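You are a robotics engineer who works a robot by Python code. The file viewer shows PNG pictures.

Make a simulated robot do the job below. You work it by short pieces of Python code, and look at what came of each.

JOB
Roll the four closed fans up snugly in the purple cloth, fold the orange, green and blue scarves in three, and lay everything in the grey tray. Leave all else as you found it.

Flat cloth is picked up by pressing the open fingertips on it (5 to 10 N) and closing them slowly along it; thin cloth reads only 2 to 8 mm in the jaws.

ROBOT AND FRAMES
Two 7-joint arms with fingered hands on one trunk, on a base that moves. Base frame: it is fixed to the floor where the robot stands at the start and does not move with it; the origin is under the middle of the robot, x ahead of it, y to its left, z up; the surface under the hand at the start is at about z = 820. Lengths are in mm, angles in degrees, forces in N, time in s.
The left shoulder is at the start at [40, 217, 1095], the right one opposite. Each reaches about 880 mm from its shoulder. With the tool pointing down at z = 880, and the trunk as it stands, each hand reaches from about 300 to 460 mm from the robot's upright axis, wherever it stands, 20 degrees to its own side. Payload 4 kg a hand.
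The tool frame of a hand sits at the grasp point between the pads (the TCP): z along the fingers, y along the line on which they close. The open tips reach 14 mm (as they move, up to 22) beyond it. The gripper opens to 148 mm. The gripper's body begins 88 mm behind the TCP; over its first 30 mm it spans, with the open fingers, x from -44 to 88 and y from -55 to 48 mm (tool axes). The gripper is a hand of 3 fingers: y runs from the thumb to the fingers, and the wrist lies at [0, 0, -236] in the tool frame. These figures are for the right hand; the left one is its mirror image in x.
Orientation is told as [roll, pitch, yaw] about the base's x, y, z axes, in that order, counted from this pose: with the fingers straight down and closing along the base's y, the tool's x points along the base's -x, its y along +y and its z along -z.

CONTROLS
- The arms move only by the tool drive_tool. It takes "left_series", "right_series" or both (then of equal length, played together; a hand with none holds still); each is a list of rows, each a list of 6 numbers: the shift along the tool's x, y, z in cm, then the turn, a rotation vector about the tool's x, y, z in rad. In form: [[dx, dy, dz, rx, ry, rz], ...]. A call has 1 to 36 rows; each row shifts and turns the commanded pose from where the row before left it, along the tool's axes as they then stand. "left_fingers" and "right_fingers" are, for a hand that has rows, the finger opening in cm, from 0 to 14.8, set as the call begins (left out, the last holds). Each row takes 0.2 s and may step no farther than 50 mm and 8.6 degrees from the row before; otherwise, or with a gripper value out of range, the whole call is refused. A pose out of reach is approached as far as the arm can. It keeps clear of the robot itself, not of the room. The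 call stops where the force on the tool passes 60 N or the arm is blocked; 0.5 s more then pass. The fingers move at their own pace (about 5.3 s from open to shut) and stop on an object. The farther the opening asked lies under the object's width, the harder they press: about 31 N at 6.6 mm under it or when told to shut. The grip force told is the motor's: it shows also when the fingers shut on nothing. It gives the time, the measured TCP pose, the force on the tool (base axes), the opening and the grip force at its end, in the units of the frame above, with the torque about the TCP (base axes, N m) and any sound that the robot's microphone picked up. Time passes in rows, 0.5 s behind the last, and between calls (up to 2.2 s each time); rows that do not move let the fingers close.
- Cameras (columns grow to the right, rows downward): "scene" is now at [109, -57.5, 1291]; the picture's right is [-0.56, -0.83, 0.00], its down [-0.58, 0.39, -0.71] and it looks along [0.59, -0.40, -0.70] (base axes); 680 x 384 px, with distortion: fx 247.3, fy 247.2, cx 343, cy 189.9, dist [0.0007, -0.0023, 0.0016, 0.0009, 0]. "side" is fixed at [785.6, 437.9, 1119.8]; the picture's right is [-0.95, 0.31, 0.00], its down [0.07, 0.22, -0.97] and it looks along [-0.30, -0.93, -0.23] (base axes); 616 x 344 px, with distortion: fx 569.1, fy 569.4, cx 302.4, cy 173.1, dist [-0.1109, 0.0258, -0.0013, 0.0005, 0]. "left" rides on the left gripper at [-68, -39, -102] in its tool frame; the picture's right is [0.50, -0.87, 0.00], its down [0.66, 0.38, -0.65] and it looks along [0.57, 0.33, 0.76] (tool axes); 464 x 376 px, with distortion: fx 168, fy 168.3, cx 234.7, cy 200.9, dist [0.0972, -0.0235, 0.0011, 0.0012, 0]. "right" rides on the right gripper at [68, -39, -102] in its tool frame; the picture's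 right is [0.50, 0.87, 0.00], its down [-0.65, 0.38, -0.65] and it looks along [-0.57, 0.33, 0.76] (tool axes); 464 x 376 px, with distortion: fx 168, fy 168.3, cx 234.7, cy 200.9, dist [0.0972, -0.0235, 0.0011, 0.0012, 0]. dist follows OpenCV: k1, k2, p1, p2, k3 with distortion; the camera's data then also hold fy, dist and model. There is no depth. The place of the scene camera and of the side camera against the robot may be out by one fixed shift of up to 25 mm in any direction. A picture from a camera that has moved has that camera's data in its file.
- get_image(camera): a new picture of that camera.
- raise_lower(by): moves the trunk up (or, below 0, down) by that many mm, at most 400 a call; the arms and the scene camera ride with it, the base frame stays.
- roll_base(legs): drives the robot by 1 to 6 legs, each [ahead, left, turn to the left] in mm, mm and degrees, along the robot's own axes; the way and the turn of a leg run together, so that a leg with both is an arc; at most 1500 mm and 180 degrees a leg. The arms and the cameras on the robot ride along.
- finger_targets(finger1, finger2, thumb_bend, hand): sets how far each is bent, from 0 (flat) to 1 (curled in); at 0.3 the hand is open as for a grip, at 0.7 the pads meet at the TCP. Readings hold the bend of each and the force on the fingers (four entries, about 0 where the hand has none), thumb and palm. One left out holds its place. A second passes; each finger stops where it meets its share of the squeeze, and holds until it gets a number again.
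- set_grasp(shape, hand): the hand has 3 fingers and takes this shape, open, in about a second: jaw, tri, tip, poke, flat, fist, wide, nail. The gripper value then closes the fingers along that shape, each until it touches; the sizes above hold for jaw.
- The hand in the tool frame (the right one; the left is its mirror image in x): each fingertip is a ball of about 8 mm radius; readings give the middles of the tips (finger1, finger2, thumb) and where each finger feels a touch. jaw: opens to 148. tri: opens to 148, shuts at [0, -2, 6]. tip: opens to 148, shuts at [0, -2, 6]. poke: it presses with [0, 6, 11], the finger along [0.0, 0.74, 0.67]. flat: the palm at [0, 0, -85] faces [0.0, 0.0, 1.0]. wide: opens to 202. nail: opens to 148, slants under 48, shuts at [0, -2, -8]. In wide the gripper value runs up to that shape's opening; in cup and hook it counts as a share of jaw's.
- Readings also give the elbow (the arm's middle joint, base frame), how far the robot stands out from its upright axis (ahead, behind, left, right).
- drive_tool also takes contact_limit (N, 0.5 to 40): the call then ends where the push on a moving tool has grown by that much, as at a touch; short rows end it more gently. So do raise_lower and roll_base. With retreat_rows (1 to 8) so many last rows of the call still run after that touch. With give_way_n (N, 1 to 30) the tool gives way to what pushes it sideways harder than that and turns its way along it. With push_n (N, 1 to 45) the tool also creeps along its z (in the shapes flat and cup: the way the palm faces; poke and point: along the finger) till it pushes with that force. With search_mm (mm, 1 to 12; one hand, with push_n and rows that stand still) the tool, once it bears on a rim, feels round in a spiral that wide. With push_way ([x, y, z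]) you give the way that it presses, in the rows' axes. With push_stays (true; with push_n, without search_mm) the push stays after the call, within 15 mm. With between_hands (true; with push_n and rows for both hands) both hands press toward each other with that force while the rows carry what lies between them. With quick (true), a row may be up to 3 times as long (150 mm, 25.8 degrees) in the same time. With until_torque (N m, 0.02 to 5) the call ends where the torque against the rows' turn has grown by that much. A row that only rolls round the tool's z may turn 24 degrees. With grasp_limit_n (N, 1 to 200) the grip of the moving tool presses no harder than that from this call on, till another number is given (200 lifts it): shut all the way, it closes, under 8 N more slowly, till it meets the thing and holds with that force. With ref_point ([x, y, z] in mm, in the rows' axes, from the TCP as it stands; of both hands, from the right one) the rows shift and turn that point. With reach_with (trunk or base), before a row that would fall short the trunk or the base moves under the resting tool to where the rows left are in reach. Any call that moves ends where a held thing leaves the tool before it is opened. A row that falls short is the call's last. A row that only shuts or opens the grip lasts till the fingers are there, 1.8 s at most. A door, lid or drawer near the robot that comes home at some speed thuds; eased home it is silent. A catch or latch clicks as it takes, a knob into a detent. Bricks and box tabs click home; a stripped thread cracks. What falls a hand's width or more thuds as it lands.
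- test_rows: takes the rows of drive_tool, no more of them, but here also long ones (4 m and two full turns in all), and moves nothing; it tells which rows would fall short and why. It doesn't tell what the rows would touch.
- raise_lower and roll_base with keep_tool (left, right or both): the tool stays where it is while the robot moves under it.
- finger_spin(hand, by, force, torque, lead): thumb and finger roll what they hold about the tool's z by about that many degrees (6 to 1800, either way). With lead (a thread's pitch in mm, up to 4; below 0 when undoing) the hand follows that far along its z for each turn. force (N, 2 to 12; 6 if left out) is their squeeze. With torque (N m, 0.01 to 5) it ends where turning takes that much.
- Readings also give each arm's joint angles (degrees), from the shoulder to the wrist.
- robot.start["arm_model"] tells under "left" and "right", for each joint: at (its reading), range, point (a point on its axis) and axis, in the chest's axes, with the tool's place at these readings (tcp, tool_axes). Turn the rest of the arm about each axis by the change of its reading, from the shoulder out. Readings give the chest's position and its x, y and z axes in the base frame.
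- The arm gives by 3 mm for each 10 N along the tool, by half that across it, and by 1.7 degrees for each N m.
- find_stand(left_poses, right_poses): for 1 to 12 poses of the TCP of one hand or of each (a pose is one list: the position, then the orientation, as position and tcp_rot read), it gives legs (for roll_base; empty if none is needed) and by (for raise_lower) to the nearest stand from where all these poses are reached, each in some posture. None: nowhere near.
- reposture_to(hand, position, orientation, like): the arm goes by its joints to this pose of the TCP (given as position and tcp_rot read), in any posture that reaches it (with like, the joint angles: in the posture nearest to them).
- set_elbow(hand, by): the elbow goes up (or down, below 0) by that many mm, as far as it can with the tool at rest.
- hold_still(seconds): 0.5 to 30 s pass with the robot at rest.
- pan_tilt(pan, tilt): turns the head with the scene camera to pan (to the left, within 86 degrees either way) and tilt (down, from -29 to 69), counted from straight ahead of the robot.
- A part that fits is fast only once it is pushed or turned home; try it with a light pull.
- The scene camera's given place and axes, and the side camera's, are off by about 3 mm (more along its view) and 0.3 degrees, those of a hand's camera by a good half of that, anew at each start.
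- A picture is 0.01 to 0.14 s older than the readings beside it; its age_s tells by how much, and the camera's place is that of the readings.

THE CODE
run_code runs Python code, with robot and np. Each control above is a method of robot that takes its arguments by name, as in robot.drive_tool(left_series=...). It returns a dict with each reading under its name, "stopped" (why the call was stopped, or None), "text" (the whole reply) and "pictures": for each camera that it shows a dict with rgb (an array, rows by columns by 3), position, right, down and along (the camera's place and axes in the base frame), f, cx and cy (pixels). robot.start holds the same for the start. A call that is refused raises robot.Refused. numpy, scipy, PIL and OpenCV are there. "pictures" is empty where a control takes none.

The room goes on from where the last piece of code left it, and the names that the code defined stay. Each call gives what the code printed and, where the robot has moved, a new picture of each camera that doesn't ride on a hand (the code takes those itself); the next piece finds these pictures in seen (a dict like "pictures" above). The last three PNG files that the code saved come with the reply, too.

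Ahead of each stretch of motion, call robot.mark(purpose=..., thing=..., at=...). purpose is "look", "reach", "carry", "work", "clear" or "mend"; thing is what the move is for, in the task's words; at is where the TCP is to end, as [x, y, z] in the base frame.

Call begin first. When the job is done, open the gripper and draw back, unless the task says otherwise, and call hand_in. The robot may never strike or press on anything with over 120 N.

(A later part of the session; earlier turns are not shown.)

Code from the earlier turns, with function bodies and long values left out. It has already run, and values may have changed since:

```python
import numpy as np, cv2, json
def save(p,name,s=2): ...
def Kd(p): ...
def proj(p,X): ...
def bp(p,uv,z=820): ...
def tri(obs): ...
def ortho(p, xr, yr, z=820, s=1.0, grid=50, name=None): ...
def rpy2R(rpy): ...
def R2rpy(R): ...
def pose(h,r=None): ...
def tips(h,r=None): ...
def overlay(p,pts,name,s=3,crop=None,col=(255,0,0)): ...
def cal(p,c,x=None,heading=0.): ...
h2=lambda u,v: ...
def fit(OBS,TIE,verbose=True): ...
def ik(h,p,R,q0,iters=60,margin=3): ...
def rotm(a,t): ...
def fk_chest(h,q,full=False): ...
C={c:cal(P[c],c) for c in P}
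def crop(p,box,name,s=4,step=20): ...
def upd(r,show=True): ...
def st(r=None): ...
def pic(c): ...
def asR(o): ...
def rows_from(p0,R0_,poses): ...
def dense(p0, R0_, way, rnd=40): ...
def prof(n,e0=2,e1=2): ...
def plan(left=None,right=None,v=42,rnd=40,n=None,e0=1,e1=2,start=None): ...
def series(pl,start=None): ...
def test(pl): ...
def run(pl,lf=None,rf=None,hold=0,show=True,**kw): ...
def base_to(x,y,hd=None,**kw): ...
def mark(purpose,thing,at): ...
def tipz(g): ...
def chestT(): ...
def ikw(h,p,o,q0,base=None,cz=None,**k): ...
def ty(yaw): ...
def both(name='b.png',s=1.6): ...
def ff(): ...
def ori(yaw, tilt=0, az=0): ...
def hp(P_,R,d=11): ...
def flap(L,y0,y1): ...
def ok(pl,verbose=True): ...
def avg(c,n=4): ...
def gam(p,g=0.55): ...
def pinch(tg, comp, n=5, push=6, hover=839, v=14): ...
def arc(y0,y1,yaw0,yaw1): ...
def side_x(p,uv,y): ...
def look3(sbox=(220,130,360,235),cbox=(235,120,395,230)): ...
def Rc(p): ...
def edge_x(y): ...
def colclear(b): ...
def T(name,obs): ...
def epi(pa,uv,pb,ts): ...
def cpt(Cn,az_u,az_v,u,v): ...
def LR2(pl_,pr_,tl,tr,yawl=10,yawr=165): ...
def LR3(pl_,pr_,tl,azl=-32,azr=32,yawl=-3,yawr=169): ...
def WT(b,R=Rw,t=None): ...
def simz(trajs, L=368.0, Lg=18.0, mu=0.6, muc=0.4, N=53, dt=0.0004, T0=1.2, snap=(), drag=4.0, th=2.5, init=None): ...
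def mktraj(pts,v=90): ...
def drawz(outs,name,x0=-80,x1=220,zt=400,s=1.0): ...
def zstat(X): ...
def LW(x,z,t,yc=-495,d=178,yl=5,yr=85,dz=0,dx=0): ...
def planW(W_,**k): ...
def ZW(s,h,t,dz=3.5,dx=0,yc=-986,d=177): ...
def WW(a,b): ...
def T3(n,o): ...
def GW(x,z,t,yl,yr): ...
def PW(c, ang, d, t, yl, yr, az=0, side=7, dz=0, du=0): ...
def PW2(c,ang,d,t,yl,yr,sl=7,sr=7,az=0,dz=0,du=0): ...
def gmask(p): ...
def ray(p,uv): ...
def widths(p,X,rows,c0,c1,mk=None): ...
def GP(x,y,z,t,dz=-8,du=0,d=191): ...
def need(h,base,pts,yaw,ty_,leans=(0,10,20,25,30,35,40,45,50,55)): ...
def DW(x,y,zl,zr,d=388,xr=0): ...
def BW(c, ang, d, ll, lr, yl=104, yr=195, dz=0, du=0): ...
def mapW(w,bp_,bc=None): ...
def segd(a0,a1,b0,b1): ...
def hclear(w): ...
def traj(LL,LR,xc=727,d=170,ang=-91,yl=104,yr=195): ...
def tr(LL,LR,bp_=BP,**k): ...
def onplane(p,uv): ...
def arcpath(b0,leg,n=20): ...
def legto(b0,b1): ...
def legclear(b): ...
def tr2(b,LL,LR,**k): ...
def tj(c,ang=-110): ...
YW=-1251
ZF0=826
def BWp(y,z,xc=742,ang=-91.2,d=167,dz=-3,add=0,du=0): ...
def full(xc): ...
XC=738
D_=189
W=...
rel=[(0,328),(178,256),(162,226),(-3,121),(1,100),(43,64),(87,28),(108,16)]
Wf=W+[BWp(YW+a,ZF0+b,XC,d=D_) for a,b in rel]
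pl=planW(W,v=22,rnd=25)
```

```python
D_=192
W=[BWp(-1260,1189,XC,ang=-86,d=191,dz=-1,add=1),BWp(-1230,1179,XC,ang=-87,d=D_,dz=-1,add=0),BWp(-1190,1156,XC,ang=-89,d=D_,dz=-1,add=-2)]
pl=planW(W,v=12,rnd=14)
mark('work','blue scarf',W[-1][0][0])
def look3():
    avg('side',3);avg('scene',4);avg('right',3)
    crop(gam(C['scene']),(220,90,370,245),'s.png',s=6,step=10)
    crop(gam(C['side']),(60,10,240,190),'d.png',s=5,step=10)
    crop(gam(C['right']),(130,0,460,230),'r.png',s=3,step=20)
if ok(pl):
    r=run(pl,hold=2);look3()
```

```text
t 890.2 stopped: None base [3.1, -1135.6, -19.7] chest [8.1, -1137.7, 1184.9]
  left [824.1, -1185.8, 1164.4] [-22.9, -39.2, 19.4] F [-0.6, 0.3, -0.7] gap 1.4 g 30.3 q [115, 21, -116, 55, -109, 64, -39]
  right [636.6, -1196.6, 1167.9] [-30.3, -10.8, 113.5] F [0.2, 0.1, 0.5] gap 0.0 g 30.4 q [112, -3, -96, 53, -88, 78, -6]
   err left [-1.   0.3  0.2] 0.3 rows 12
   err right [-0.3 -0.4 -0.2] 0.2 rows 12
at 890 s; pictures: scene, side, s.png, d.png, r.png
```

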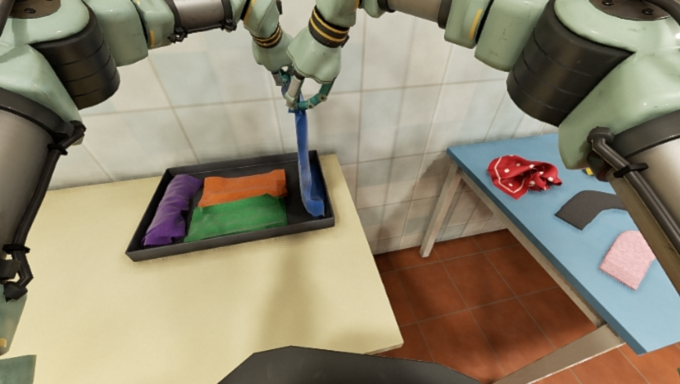

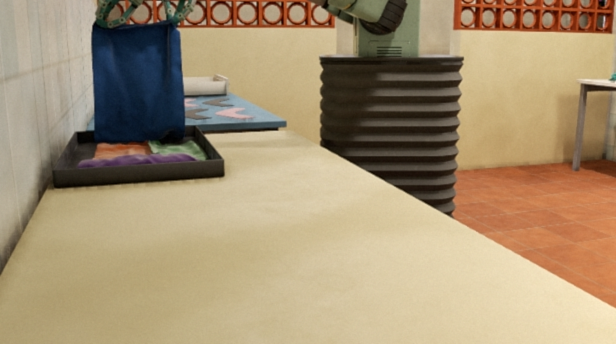

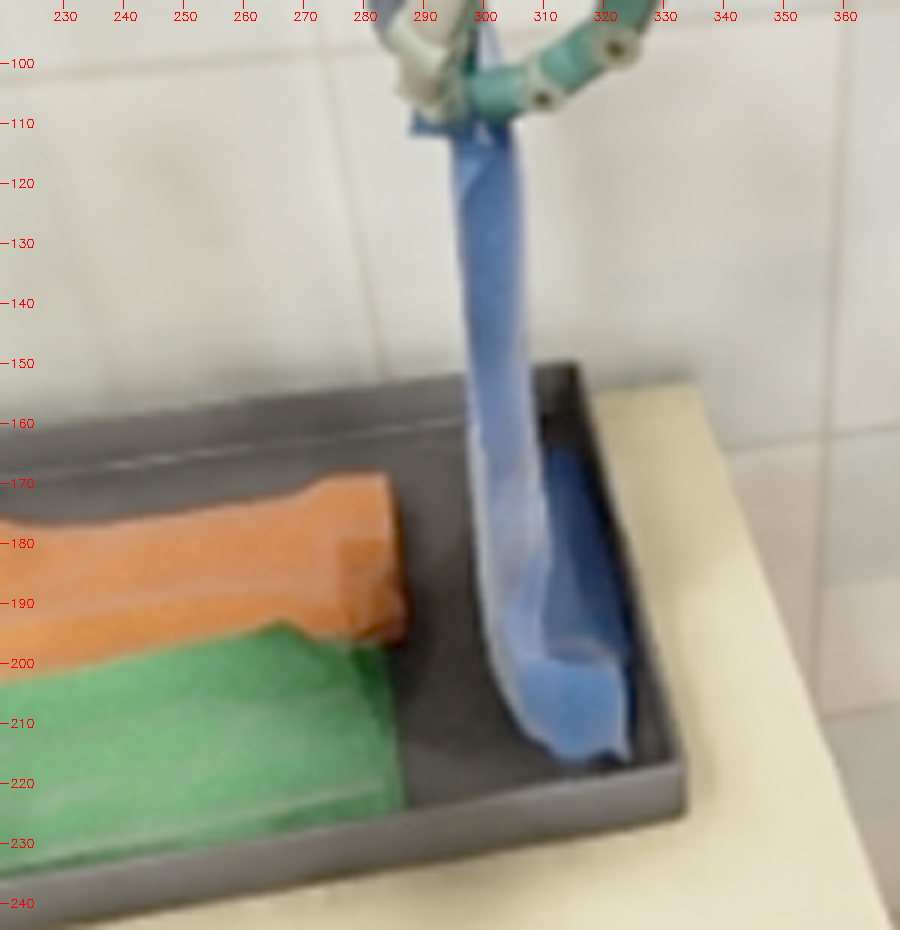

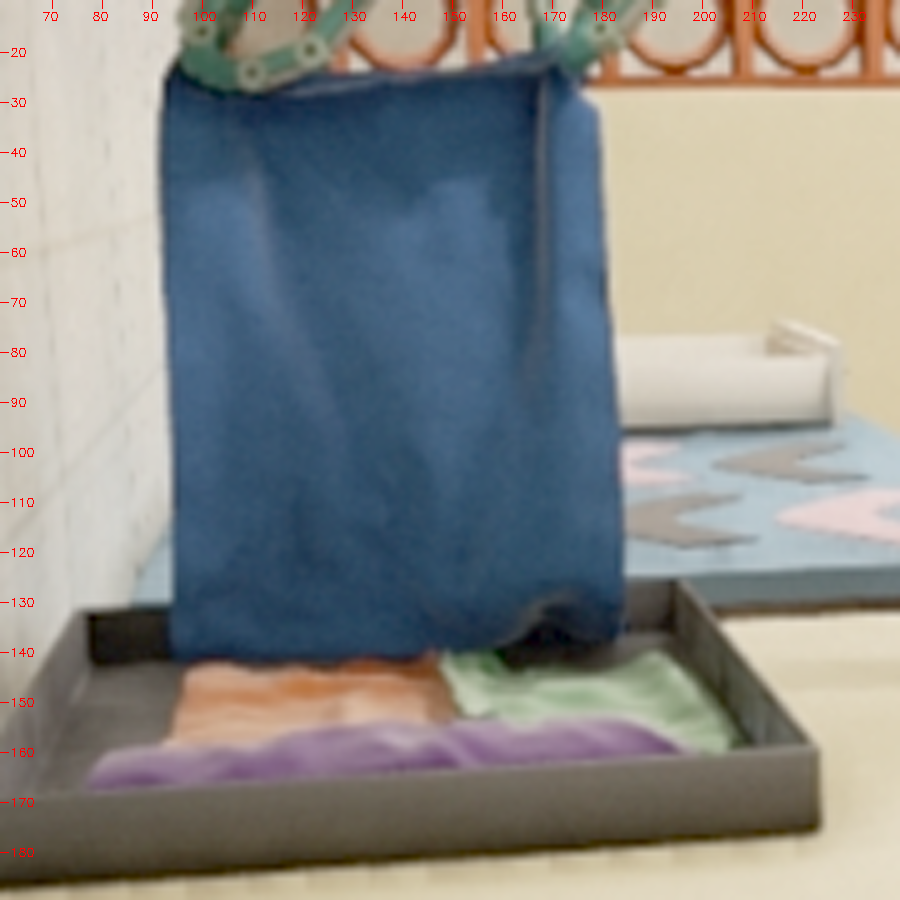

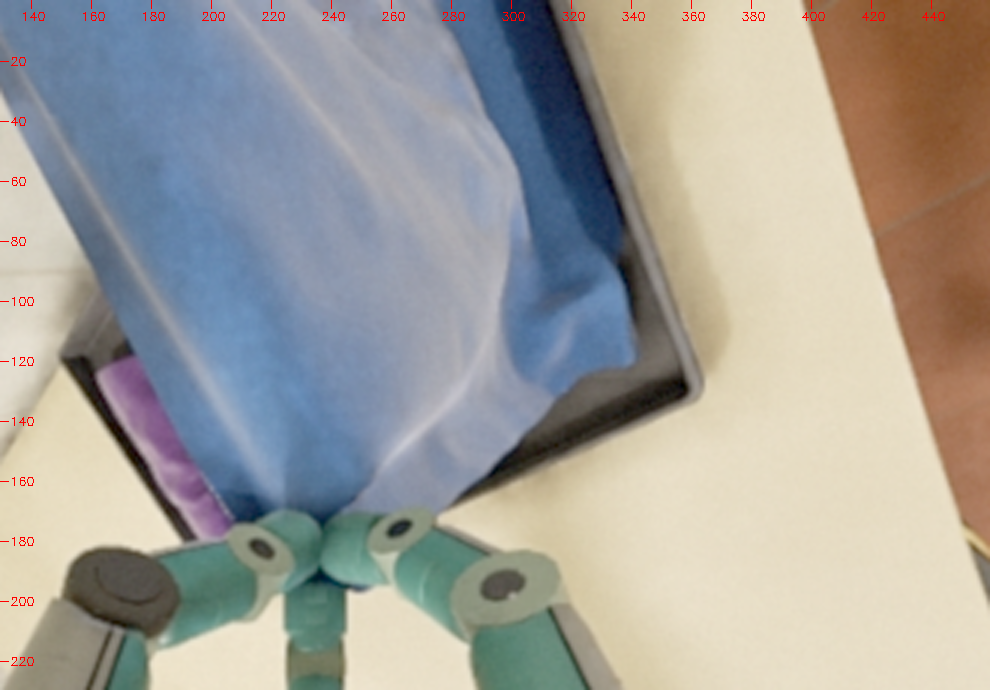

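```python
W=[BWp(-1125,1118,XC,ang=-90.5,d=D_,dz=-1,add=-4),BWp(YW+180,ZF0+258,XC,d=D_,dz=-1,add=-5)]
pl=planW(W,v=16,rnd=30)
mark('work','blue scarf',W[-1][0][0])
if ok(pl):
    r=run(pl,hold=1);look3()
```

```text
t 894.0 stopped: None base [3.1, -1135.6, -19.7] chest [8.3, -1136.4, 1184.9]
  left [826.6, -1070.9, 1092.2] [-19.3, -34.6, 15.6] F [-0.6, 0.0, -0.4] gap 1.4 g 30.1 q [111, 36, -116, 64, -107, 61, -46]
  right [637.1, -1074.2, 1096.4] [-30.7, -15.4, 113.6] F [0.3, -0.2, 0.8] gap 0.0 g 29.8 q [105, -16, -95, 48, -90, 69, 5]
   err left [ 0.5 -0.2 -0.9] 0.2 rows 12
   err right [0.  0.2 0.7] 0.3 rows 12
at 894 s; pictures: scene, side, s.png, d.png, r.png
```

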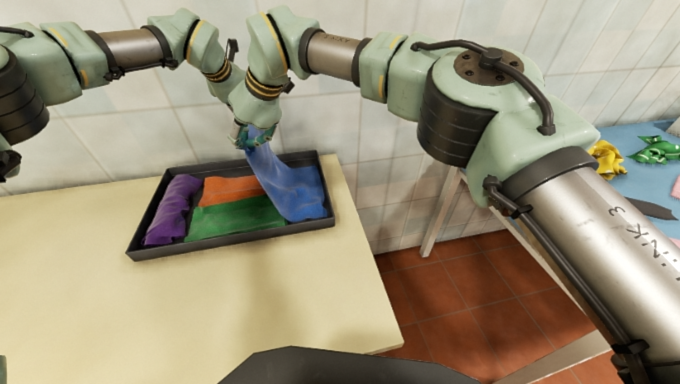

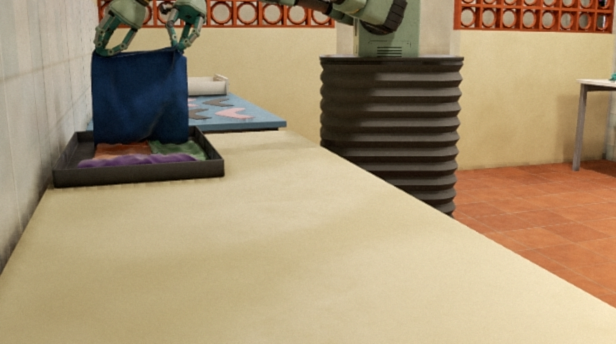

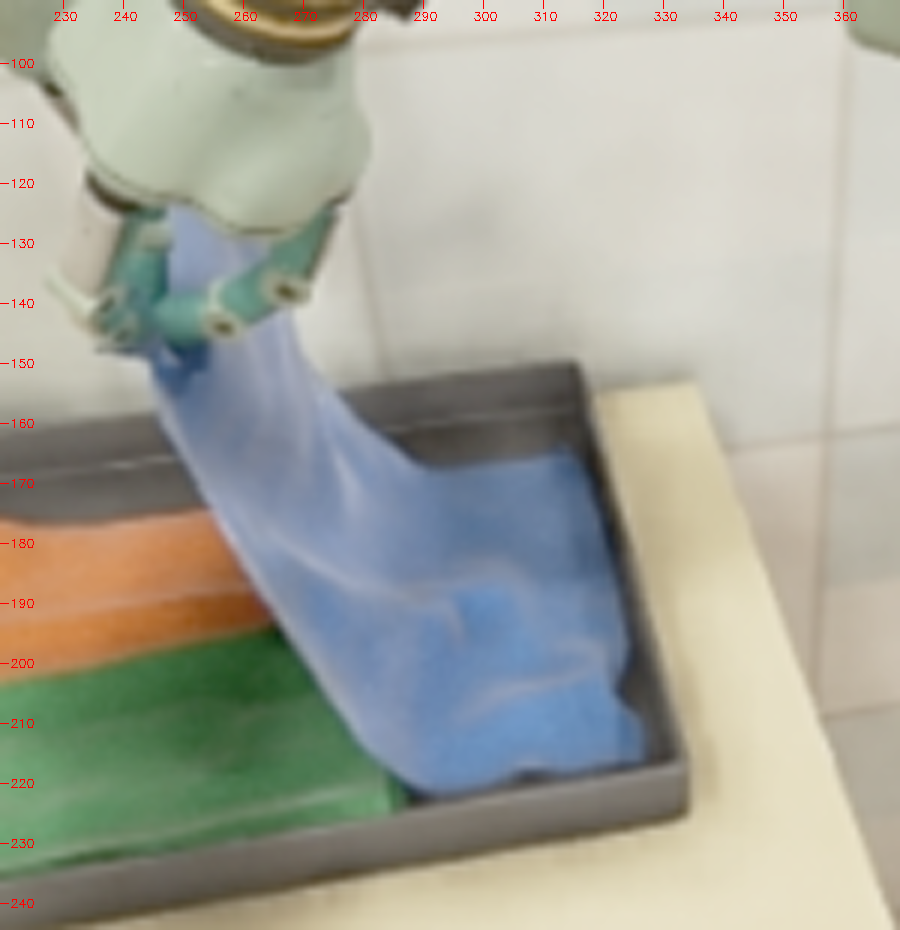

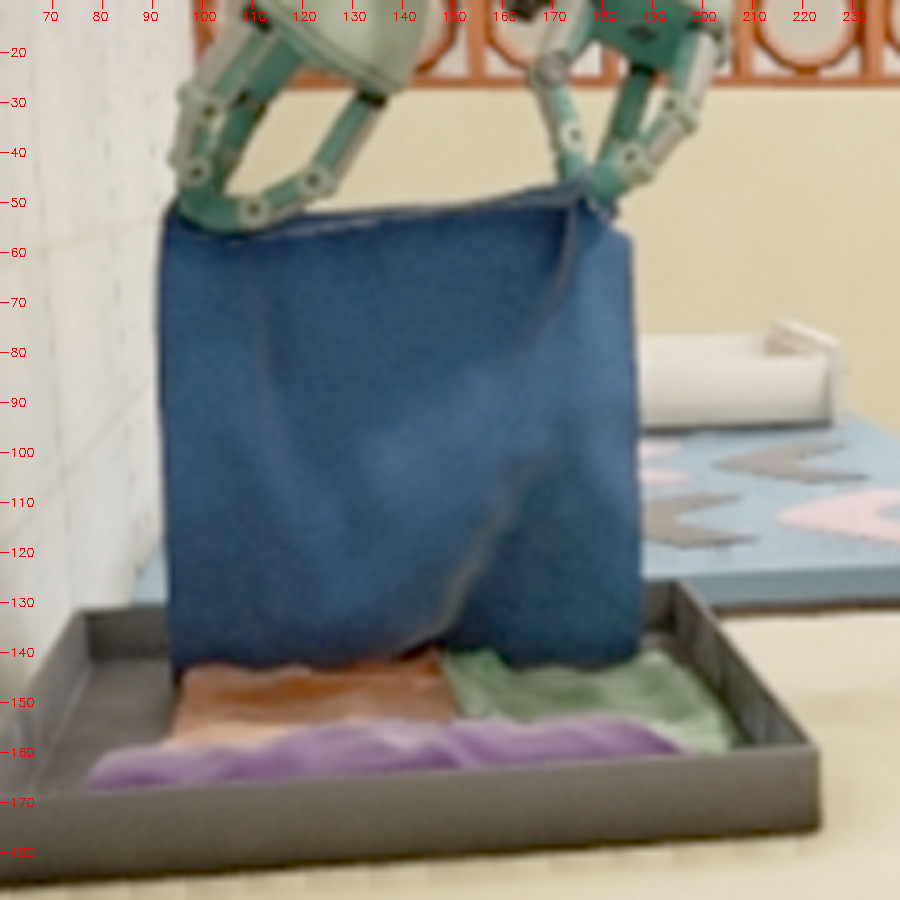

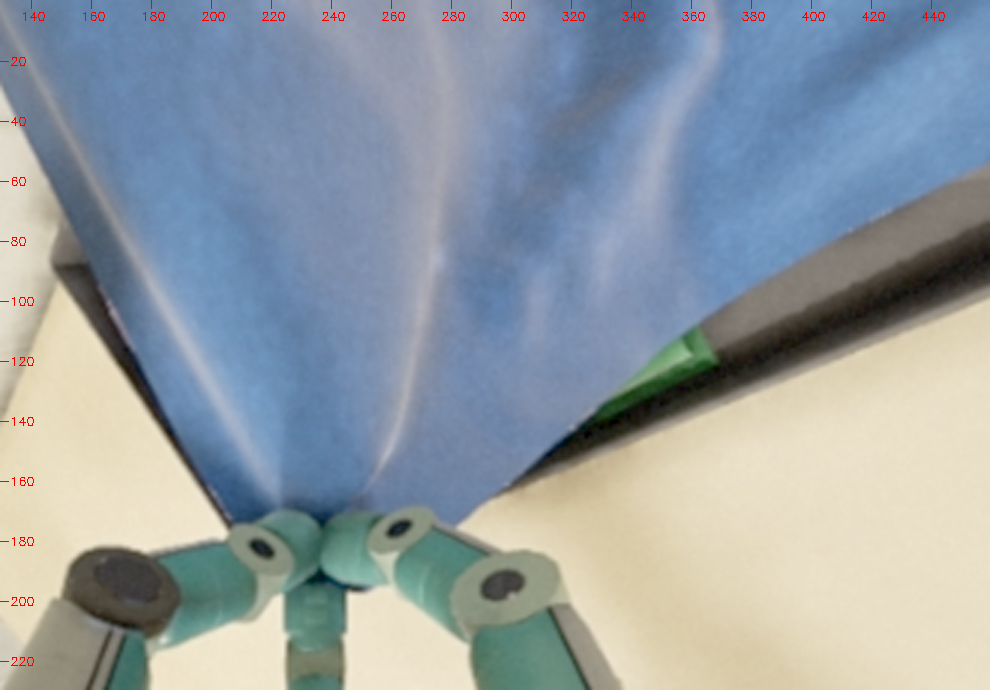

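```python
W=[BWp(YW+165,ZF0+227,XC,d=D_,dz=-1,add=-5),BWp(YW-2,ZF0+122,XC,d=D_,dz=-1,add=0)]
pl=planW(W,v=17,rnd=20)
mark('work','blue scarf',W[-1][0][0])
if ok(pl):
    r=run(pl,hold=1);look3()
    avg('left',2);crop(gam(C['left']),(0,60,464,376),'r.png',s=2,step=20)
```

```text
t 898.0 stopped: None base [3.1, -1135.6, -19.7] chest [8.3, -1138.3, 1184.9]
  left [825.3, -1253.1, 957.1] [-21.9, -36.9, 15.5] F [-0.3, 1.0, -0.7] gap 1.4 g 30.1 q [94, 13, -116, 47, -114, 48, -27]
  right [636.9, -1255.3, 959.9] [-24.4, -11.6, 109.4] F [0.7, 0.0, 0.9] gap 0.0 g 30.2 q [95, 3, -103, 61, -93, 64, 1]
   err left [-0.4 -0.8  0.4] 0.4 rows 16
   err right [-0.9 -0.3 -0.7] 0.2 rows 16
at 898 s; pictures: scene, side, s.png, d.png, r.png
```

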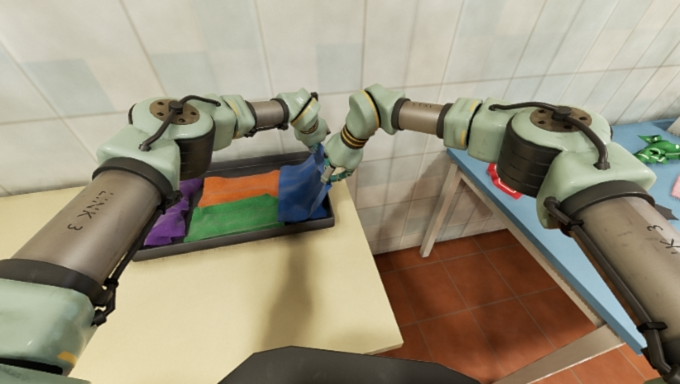

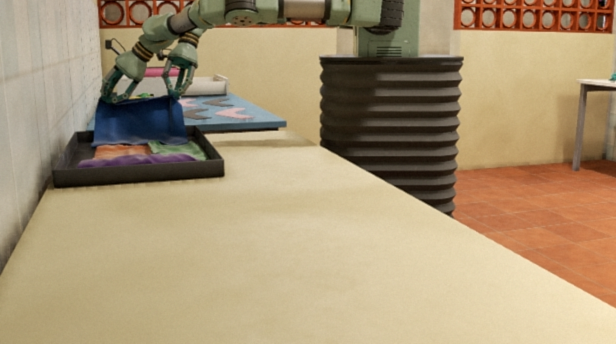

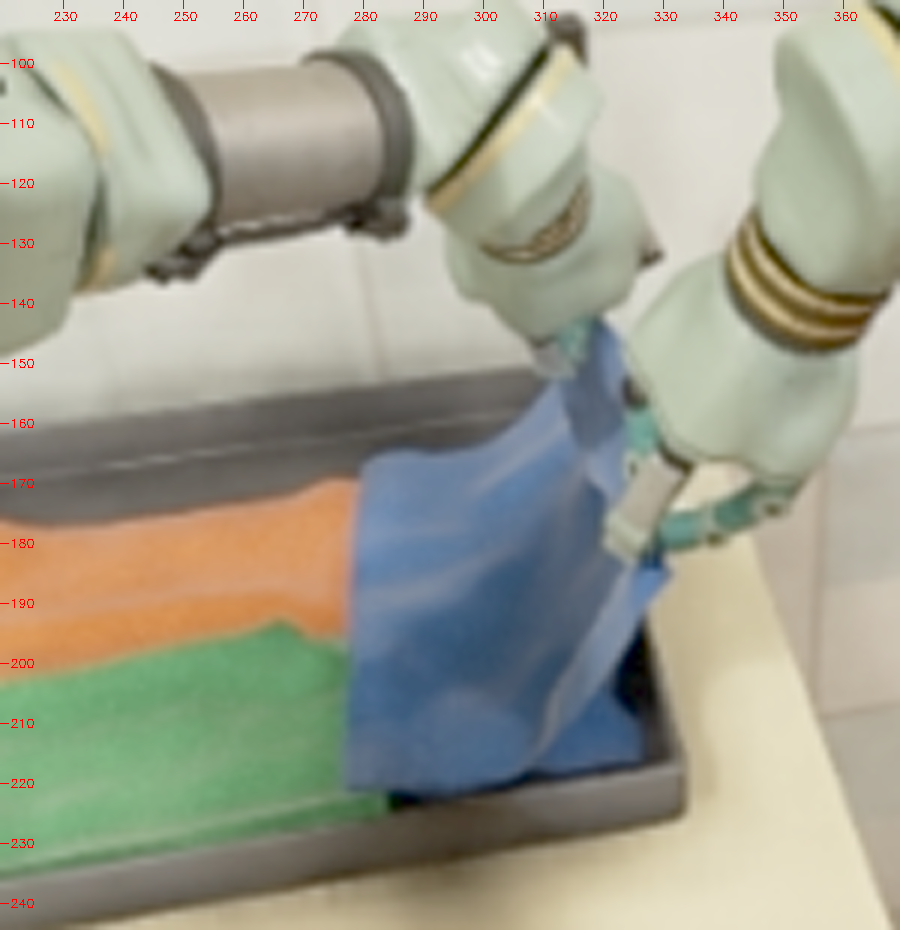

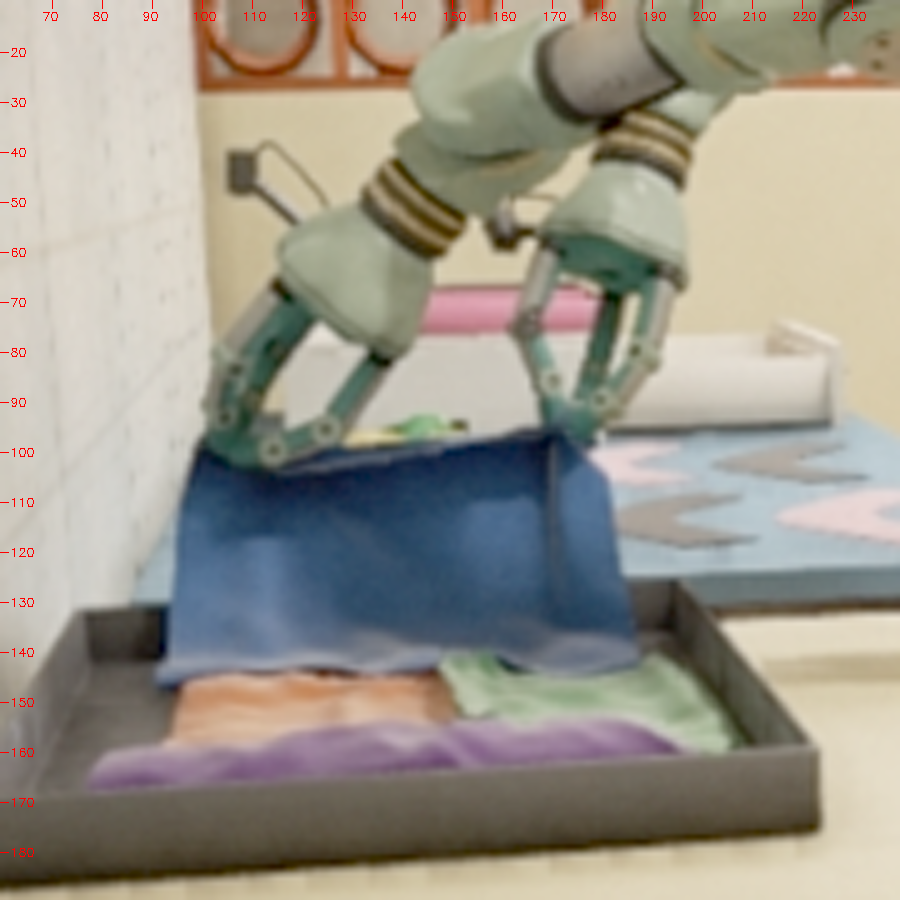

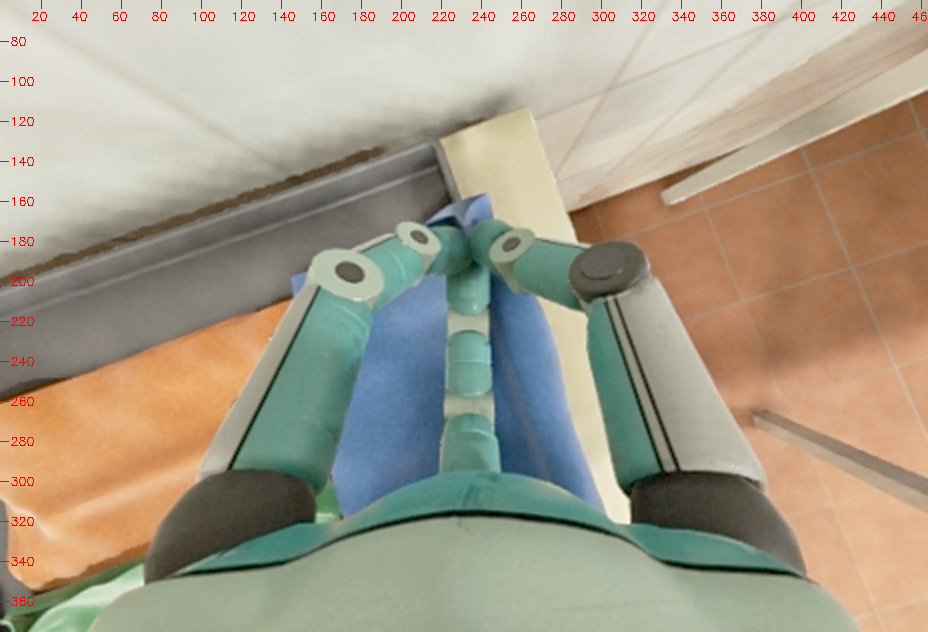

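```python
for uv in[(279.5,168),(278.5,185),(277.5,205),(277,220)]:
    print('fold',np.round(bp(C['scene'],uv,847)),np.round(bp(C['scene'],uv,852)))
T3('far fold end',[(C['scene'],(280,167)),(C['left'],(146,198)),(C['side'],(91.5,145))])
for uv in[(326.5,216),(326,208),(323,203)]: print('free',np.round(bp(C['scene'],uv,829)))
crop(gam(C['right']),(130,0,464,230),'r.png',s=3,step=20)
```

```text
fold [  860. -1117.   847.] [  853. -1118.   852.]
fold [  769. -1109.   847.] [  763. -1110.   852.]
fold [  678. -1102.   847.] [  673. -1103.   852.]
fold [  619. -1098.   847.] [  615. -1098.   852.]
far fold end [  872. -1122.   838.] [4.9, 3.9, 3.3]
free [  616. -1237.   829.]
free [  648. -1241.   829.]
free [  671. -1236.   829.]
at 898 s; pictures: r.png
```

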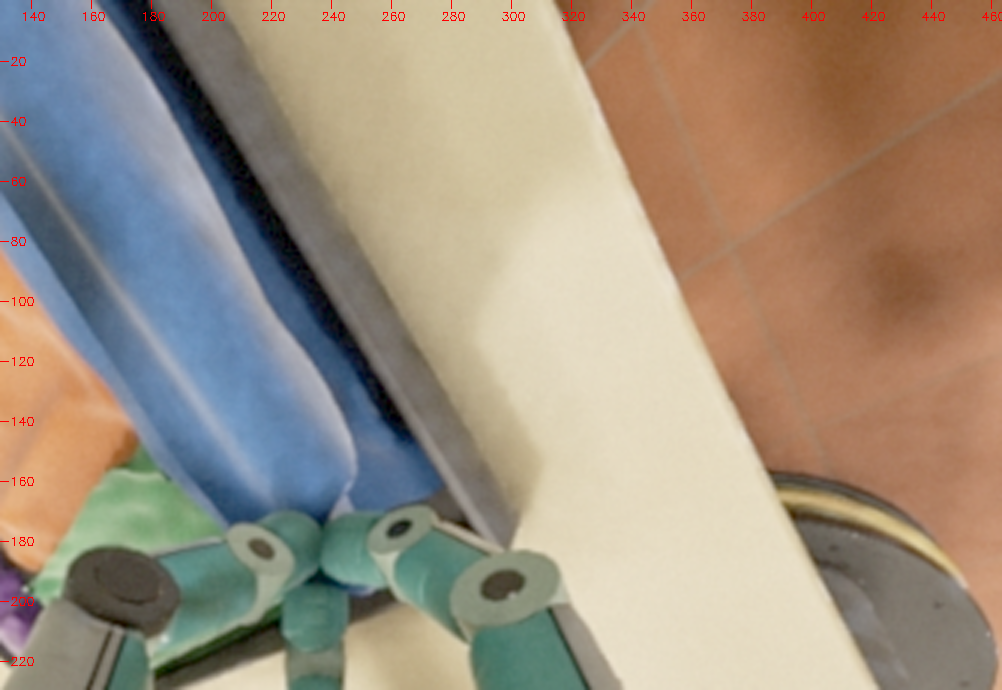

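```python
def BE(y,z,ang,tl,trr,d=D_,dz=0,tyl=10,tyr=-16): return BW((XC,y,z),ang,d,(tl,tyl),(trr,tyr),dz=dz)
W=[BE(YW+2,ZF0+100,-91.5,40,19,dz=-1,tyl=12,tyr=-18),BE(YW+43,ZF0+65,-92.3,35,17),BE(YW+84,ZF0+35,-93.2,31,15,dz=1)]
Wend=BE(YW+106,ZF0+22,-93.6,29,14,dz=2)
print(min(hclear(w)[0] for w in W+[Wend]),test(planW(W+[Wend],v=14,rnd=10)).split('\nleft fingertips')[0][:300])
pl=planW(W,v=13,rnd=18)
mark('work','blue scarf',W[-1][0][0])
if ok(pl):
    r=run(pl,hold=1);look3()
```

```text
131 every row is in reach
t 902.0 stopped: None base [3.1, -1135.6, -19.7] chest [8.5, -1137.4, 1184.9]
  left [826.9, -1168.7, 873.2] [-15.7, -28.4, 12.1] F [0.0, 0.4, -0.8] gap 1.4 g 30.0 q [86, 18, -112, 39, -103, 50, -47]
  right [639.2, -1164.7, 872.1] [-18.4, -12.0, 105.9] F [0.4, -0.3, 0.5] gap 0.0 g 30.6 q [86, -15, -106, 39, -93, 66, -1]
   err left [-0.4  1.4  0.2] 0.4 rows 13
   err right [0.3 0.5 0. ] 0.1 rows 13
at 902 s; pictures: scene, side, s.png, d.png, r.png
```

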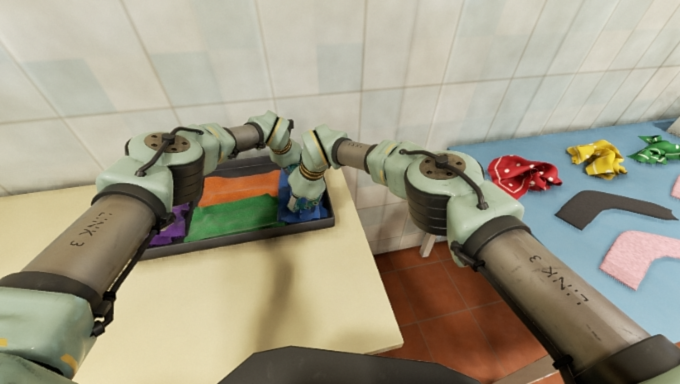

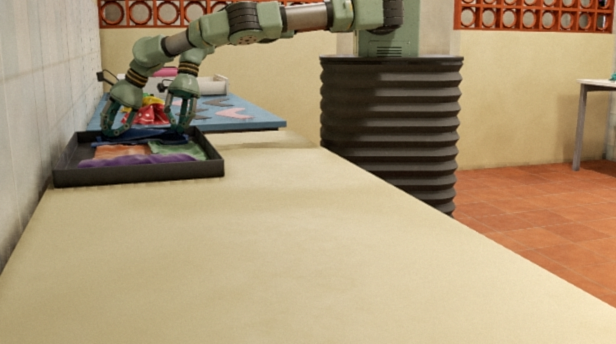

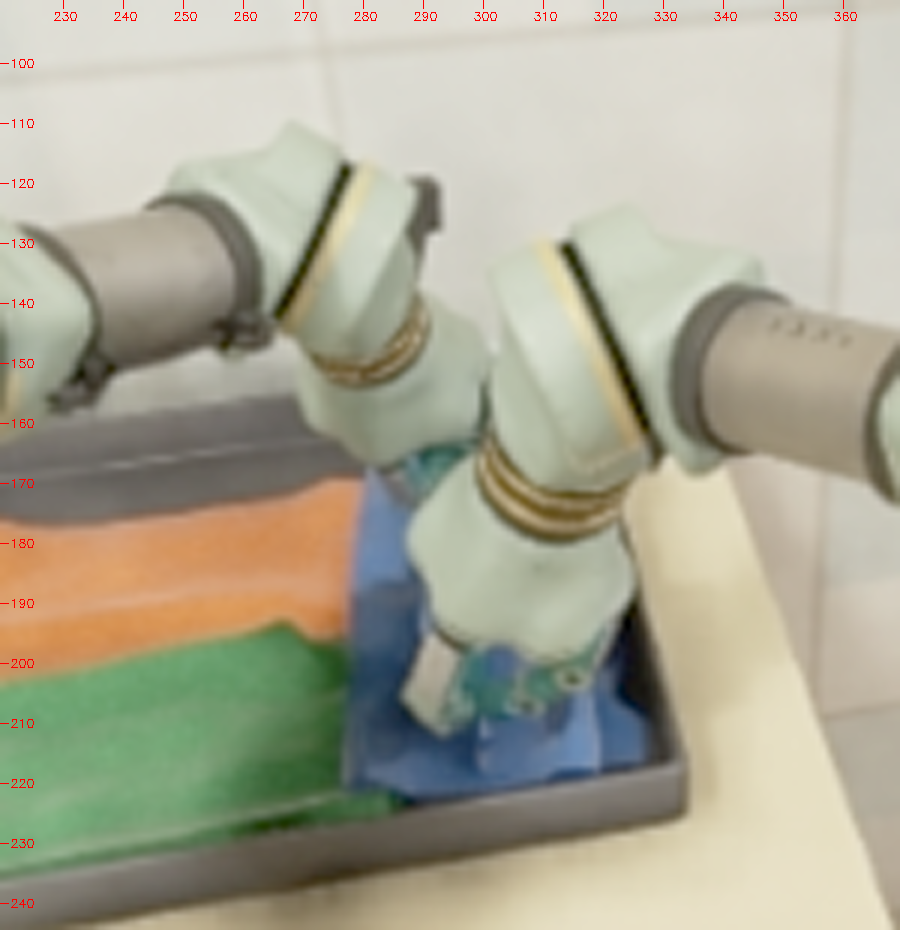

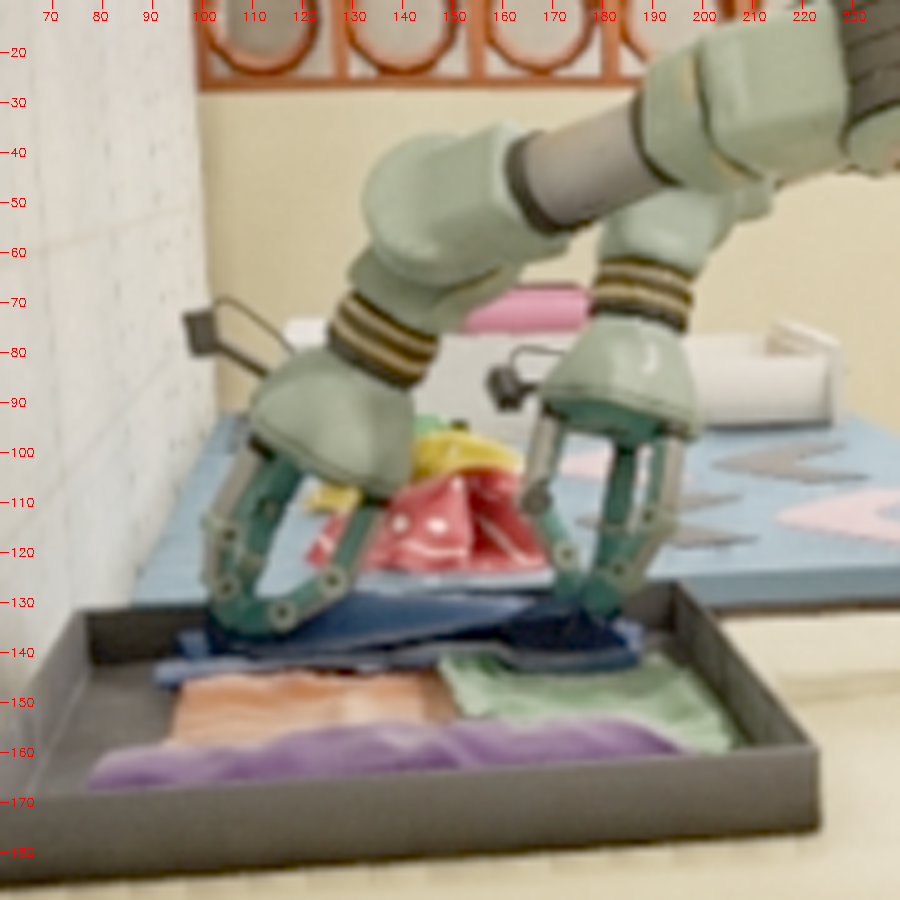

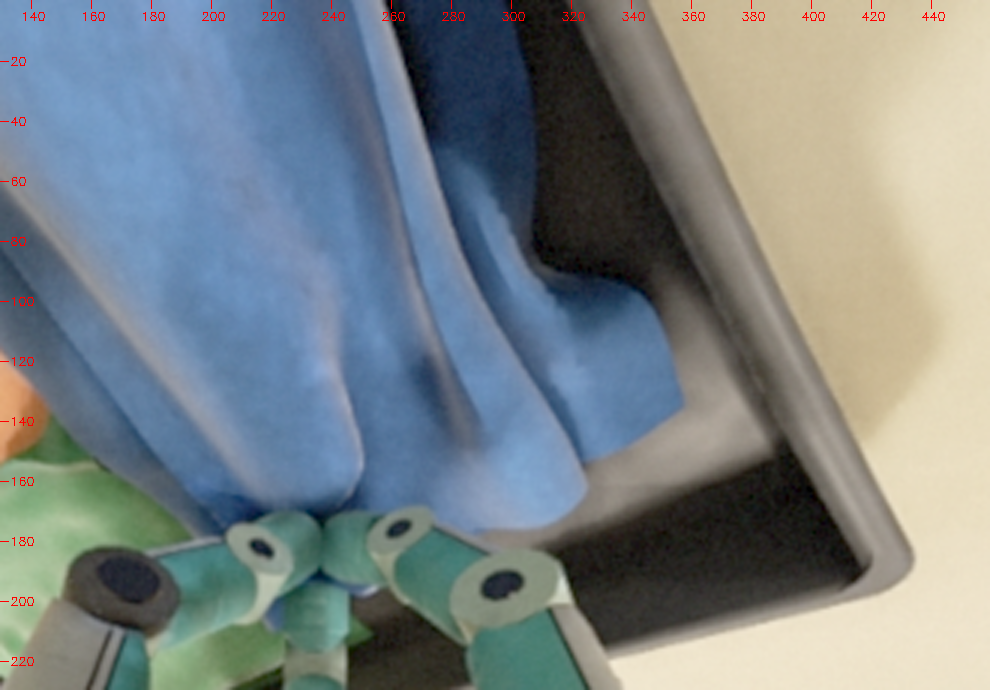

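```python
T3('2nd fold near end',[(C['scene'],(319.3,217)),(C['right'],(325,163))])
T3('free near corner',[(C['scene'],(326.5,216)),(C['right'],(357.5,135))])
for uv in[(325,163),(305,120),(285,85),(268,40),(256,0)]:
    print('fold2',np.round(bp(C['right'],uv,845)),np.round(bp(C['right'],uv,850)))
for uv in[(250,150),(240,110),(292,150),(270,100)]:
    print('wave',np.round(bp(C['right'],uv,860)),np.round(bp(C['right'],uv,845)))
avg('left',3);crop(gam(C['left']),(100,100,400,330),'l.png',s=3,step=20)
crop(gam(C['right']),(0,0,464,376),'r.png',s=2,step=20)
```

```text
2nd fold near end [  609. -1214.   839.] [0.4, 0.4]
free near corner [  613. -1236.   832.] [0.7, 0.7]
fold2 [  611. -1216.   845.] [  614. -1218.   850.]
fold2 [  644. -1221.   845.] [  645. -1222.   850.]
fold2 [  667. -1222.   845.] [  667. -1223.   850.]
fold2 [  688. -1226.   845.] [  687. -1227.   850.]
fold2 [  703. -1230.   845.] [  701. -1231.   850.]
wave [  653. -1188.   860.] [  651. -1180.   845.]
wave [  675. -1200.   860.] [  676. -1193.   845.]
wave [  637. -1210.   860.] [  632. -1205.   845.]
wave [  667. -1216.   860.] [  667. -1212.   845.]
at 902 s; pictures: l.png, r.png
```

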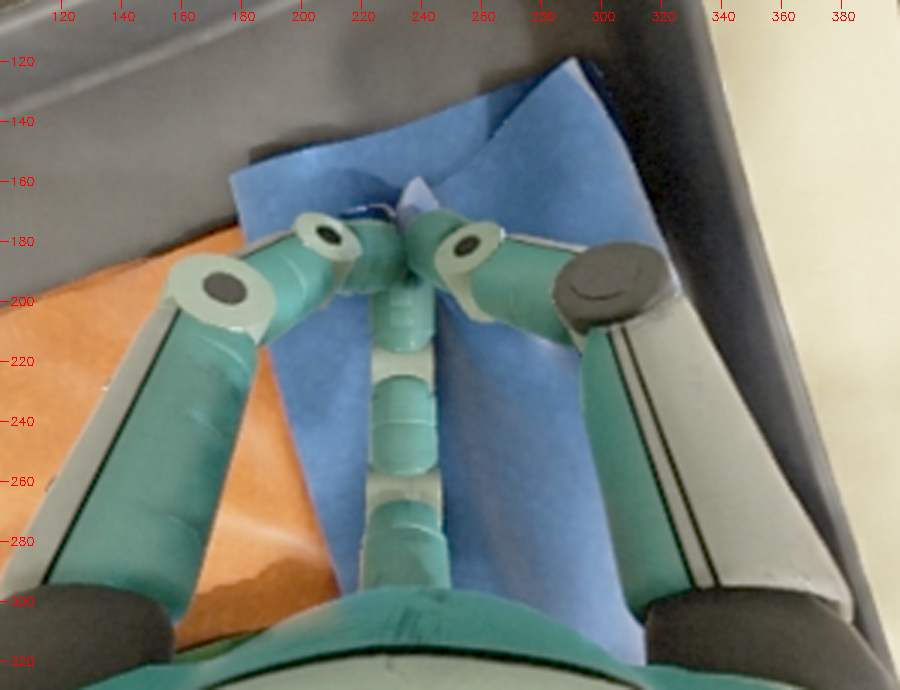

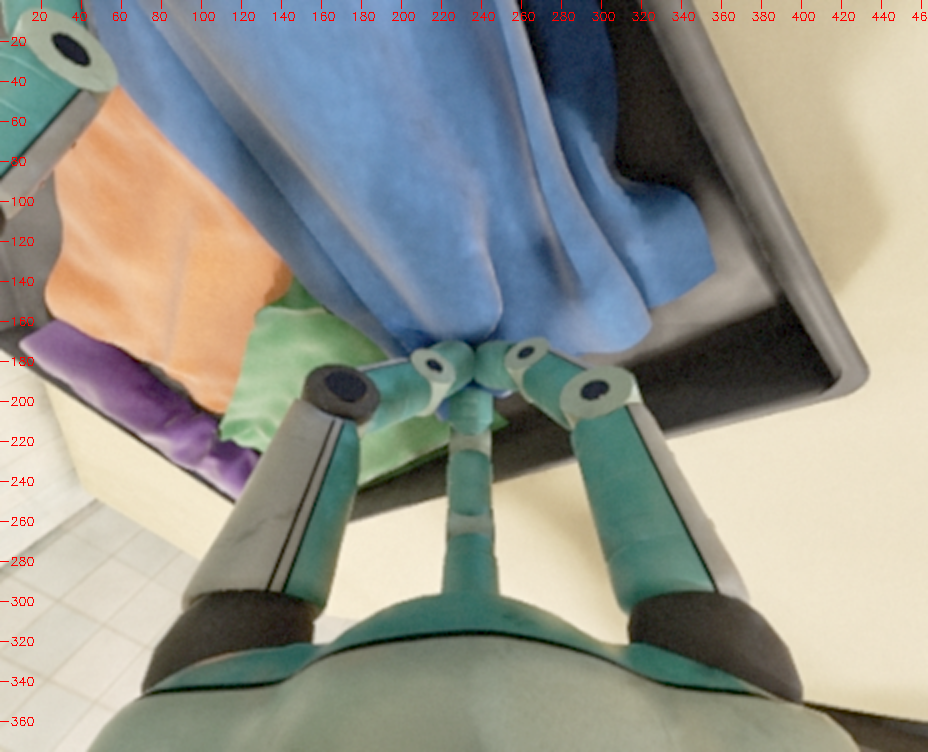

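```python
W=[BE(-1152,858,-95,30,15,dz=1),BE(-1138,851,-96.8,29,14,dz=0.5,d=191)]
pl=planW(W,v=9,rnd=10)
mark('work','blue scarf',W[-1][0][0])
def look4():
    avg('side',3);avg('scene',3);avg('right',3);avg('left',3)
    crop(gam(C['left']),(100,80,400,330),'l.png',s=3,step=20)
    crop(gam(C['side']),(60,90,240,190),'d.png',s=6,step=10)
    crop(gam(C['right']),(60,0,464,260),'r.png',s=3,step=20)
if ok(pl):
    r=run(pl,hold=2);look4()
```

```text
t 904.0 stopped: None base [3.1, -1135.6, -19.7] chest [8.5, -1136.9, 1184.8]
  left [826.7, -1147.3, 863.2] [-13.8, -27.7, 8.1] F [-0.1, -0.3, -0.5] gap 1.4 g 29.5 q [86, 20, -112, 39, -100, 50, -55]
  right [640.6, -1129.8, 862.5] [-16.7, -13.1, 101.9] F [0.4, -0.1, 0.6] gap 0.0 g 29.8 q [79, -23, -89, 26, -112, 74, -4]
   err left [ 0.1 -0.2  0.5] 0.2 rows 8
   err right [ 0.5  0.5 -0.1] 0.4 rows 8
at 904 s; pictures: scene, side, l.png, d.png, r.png
```

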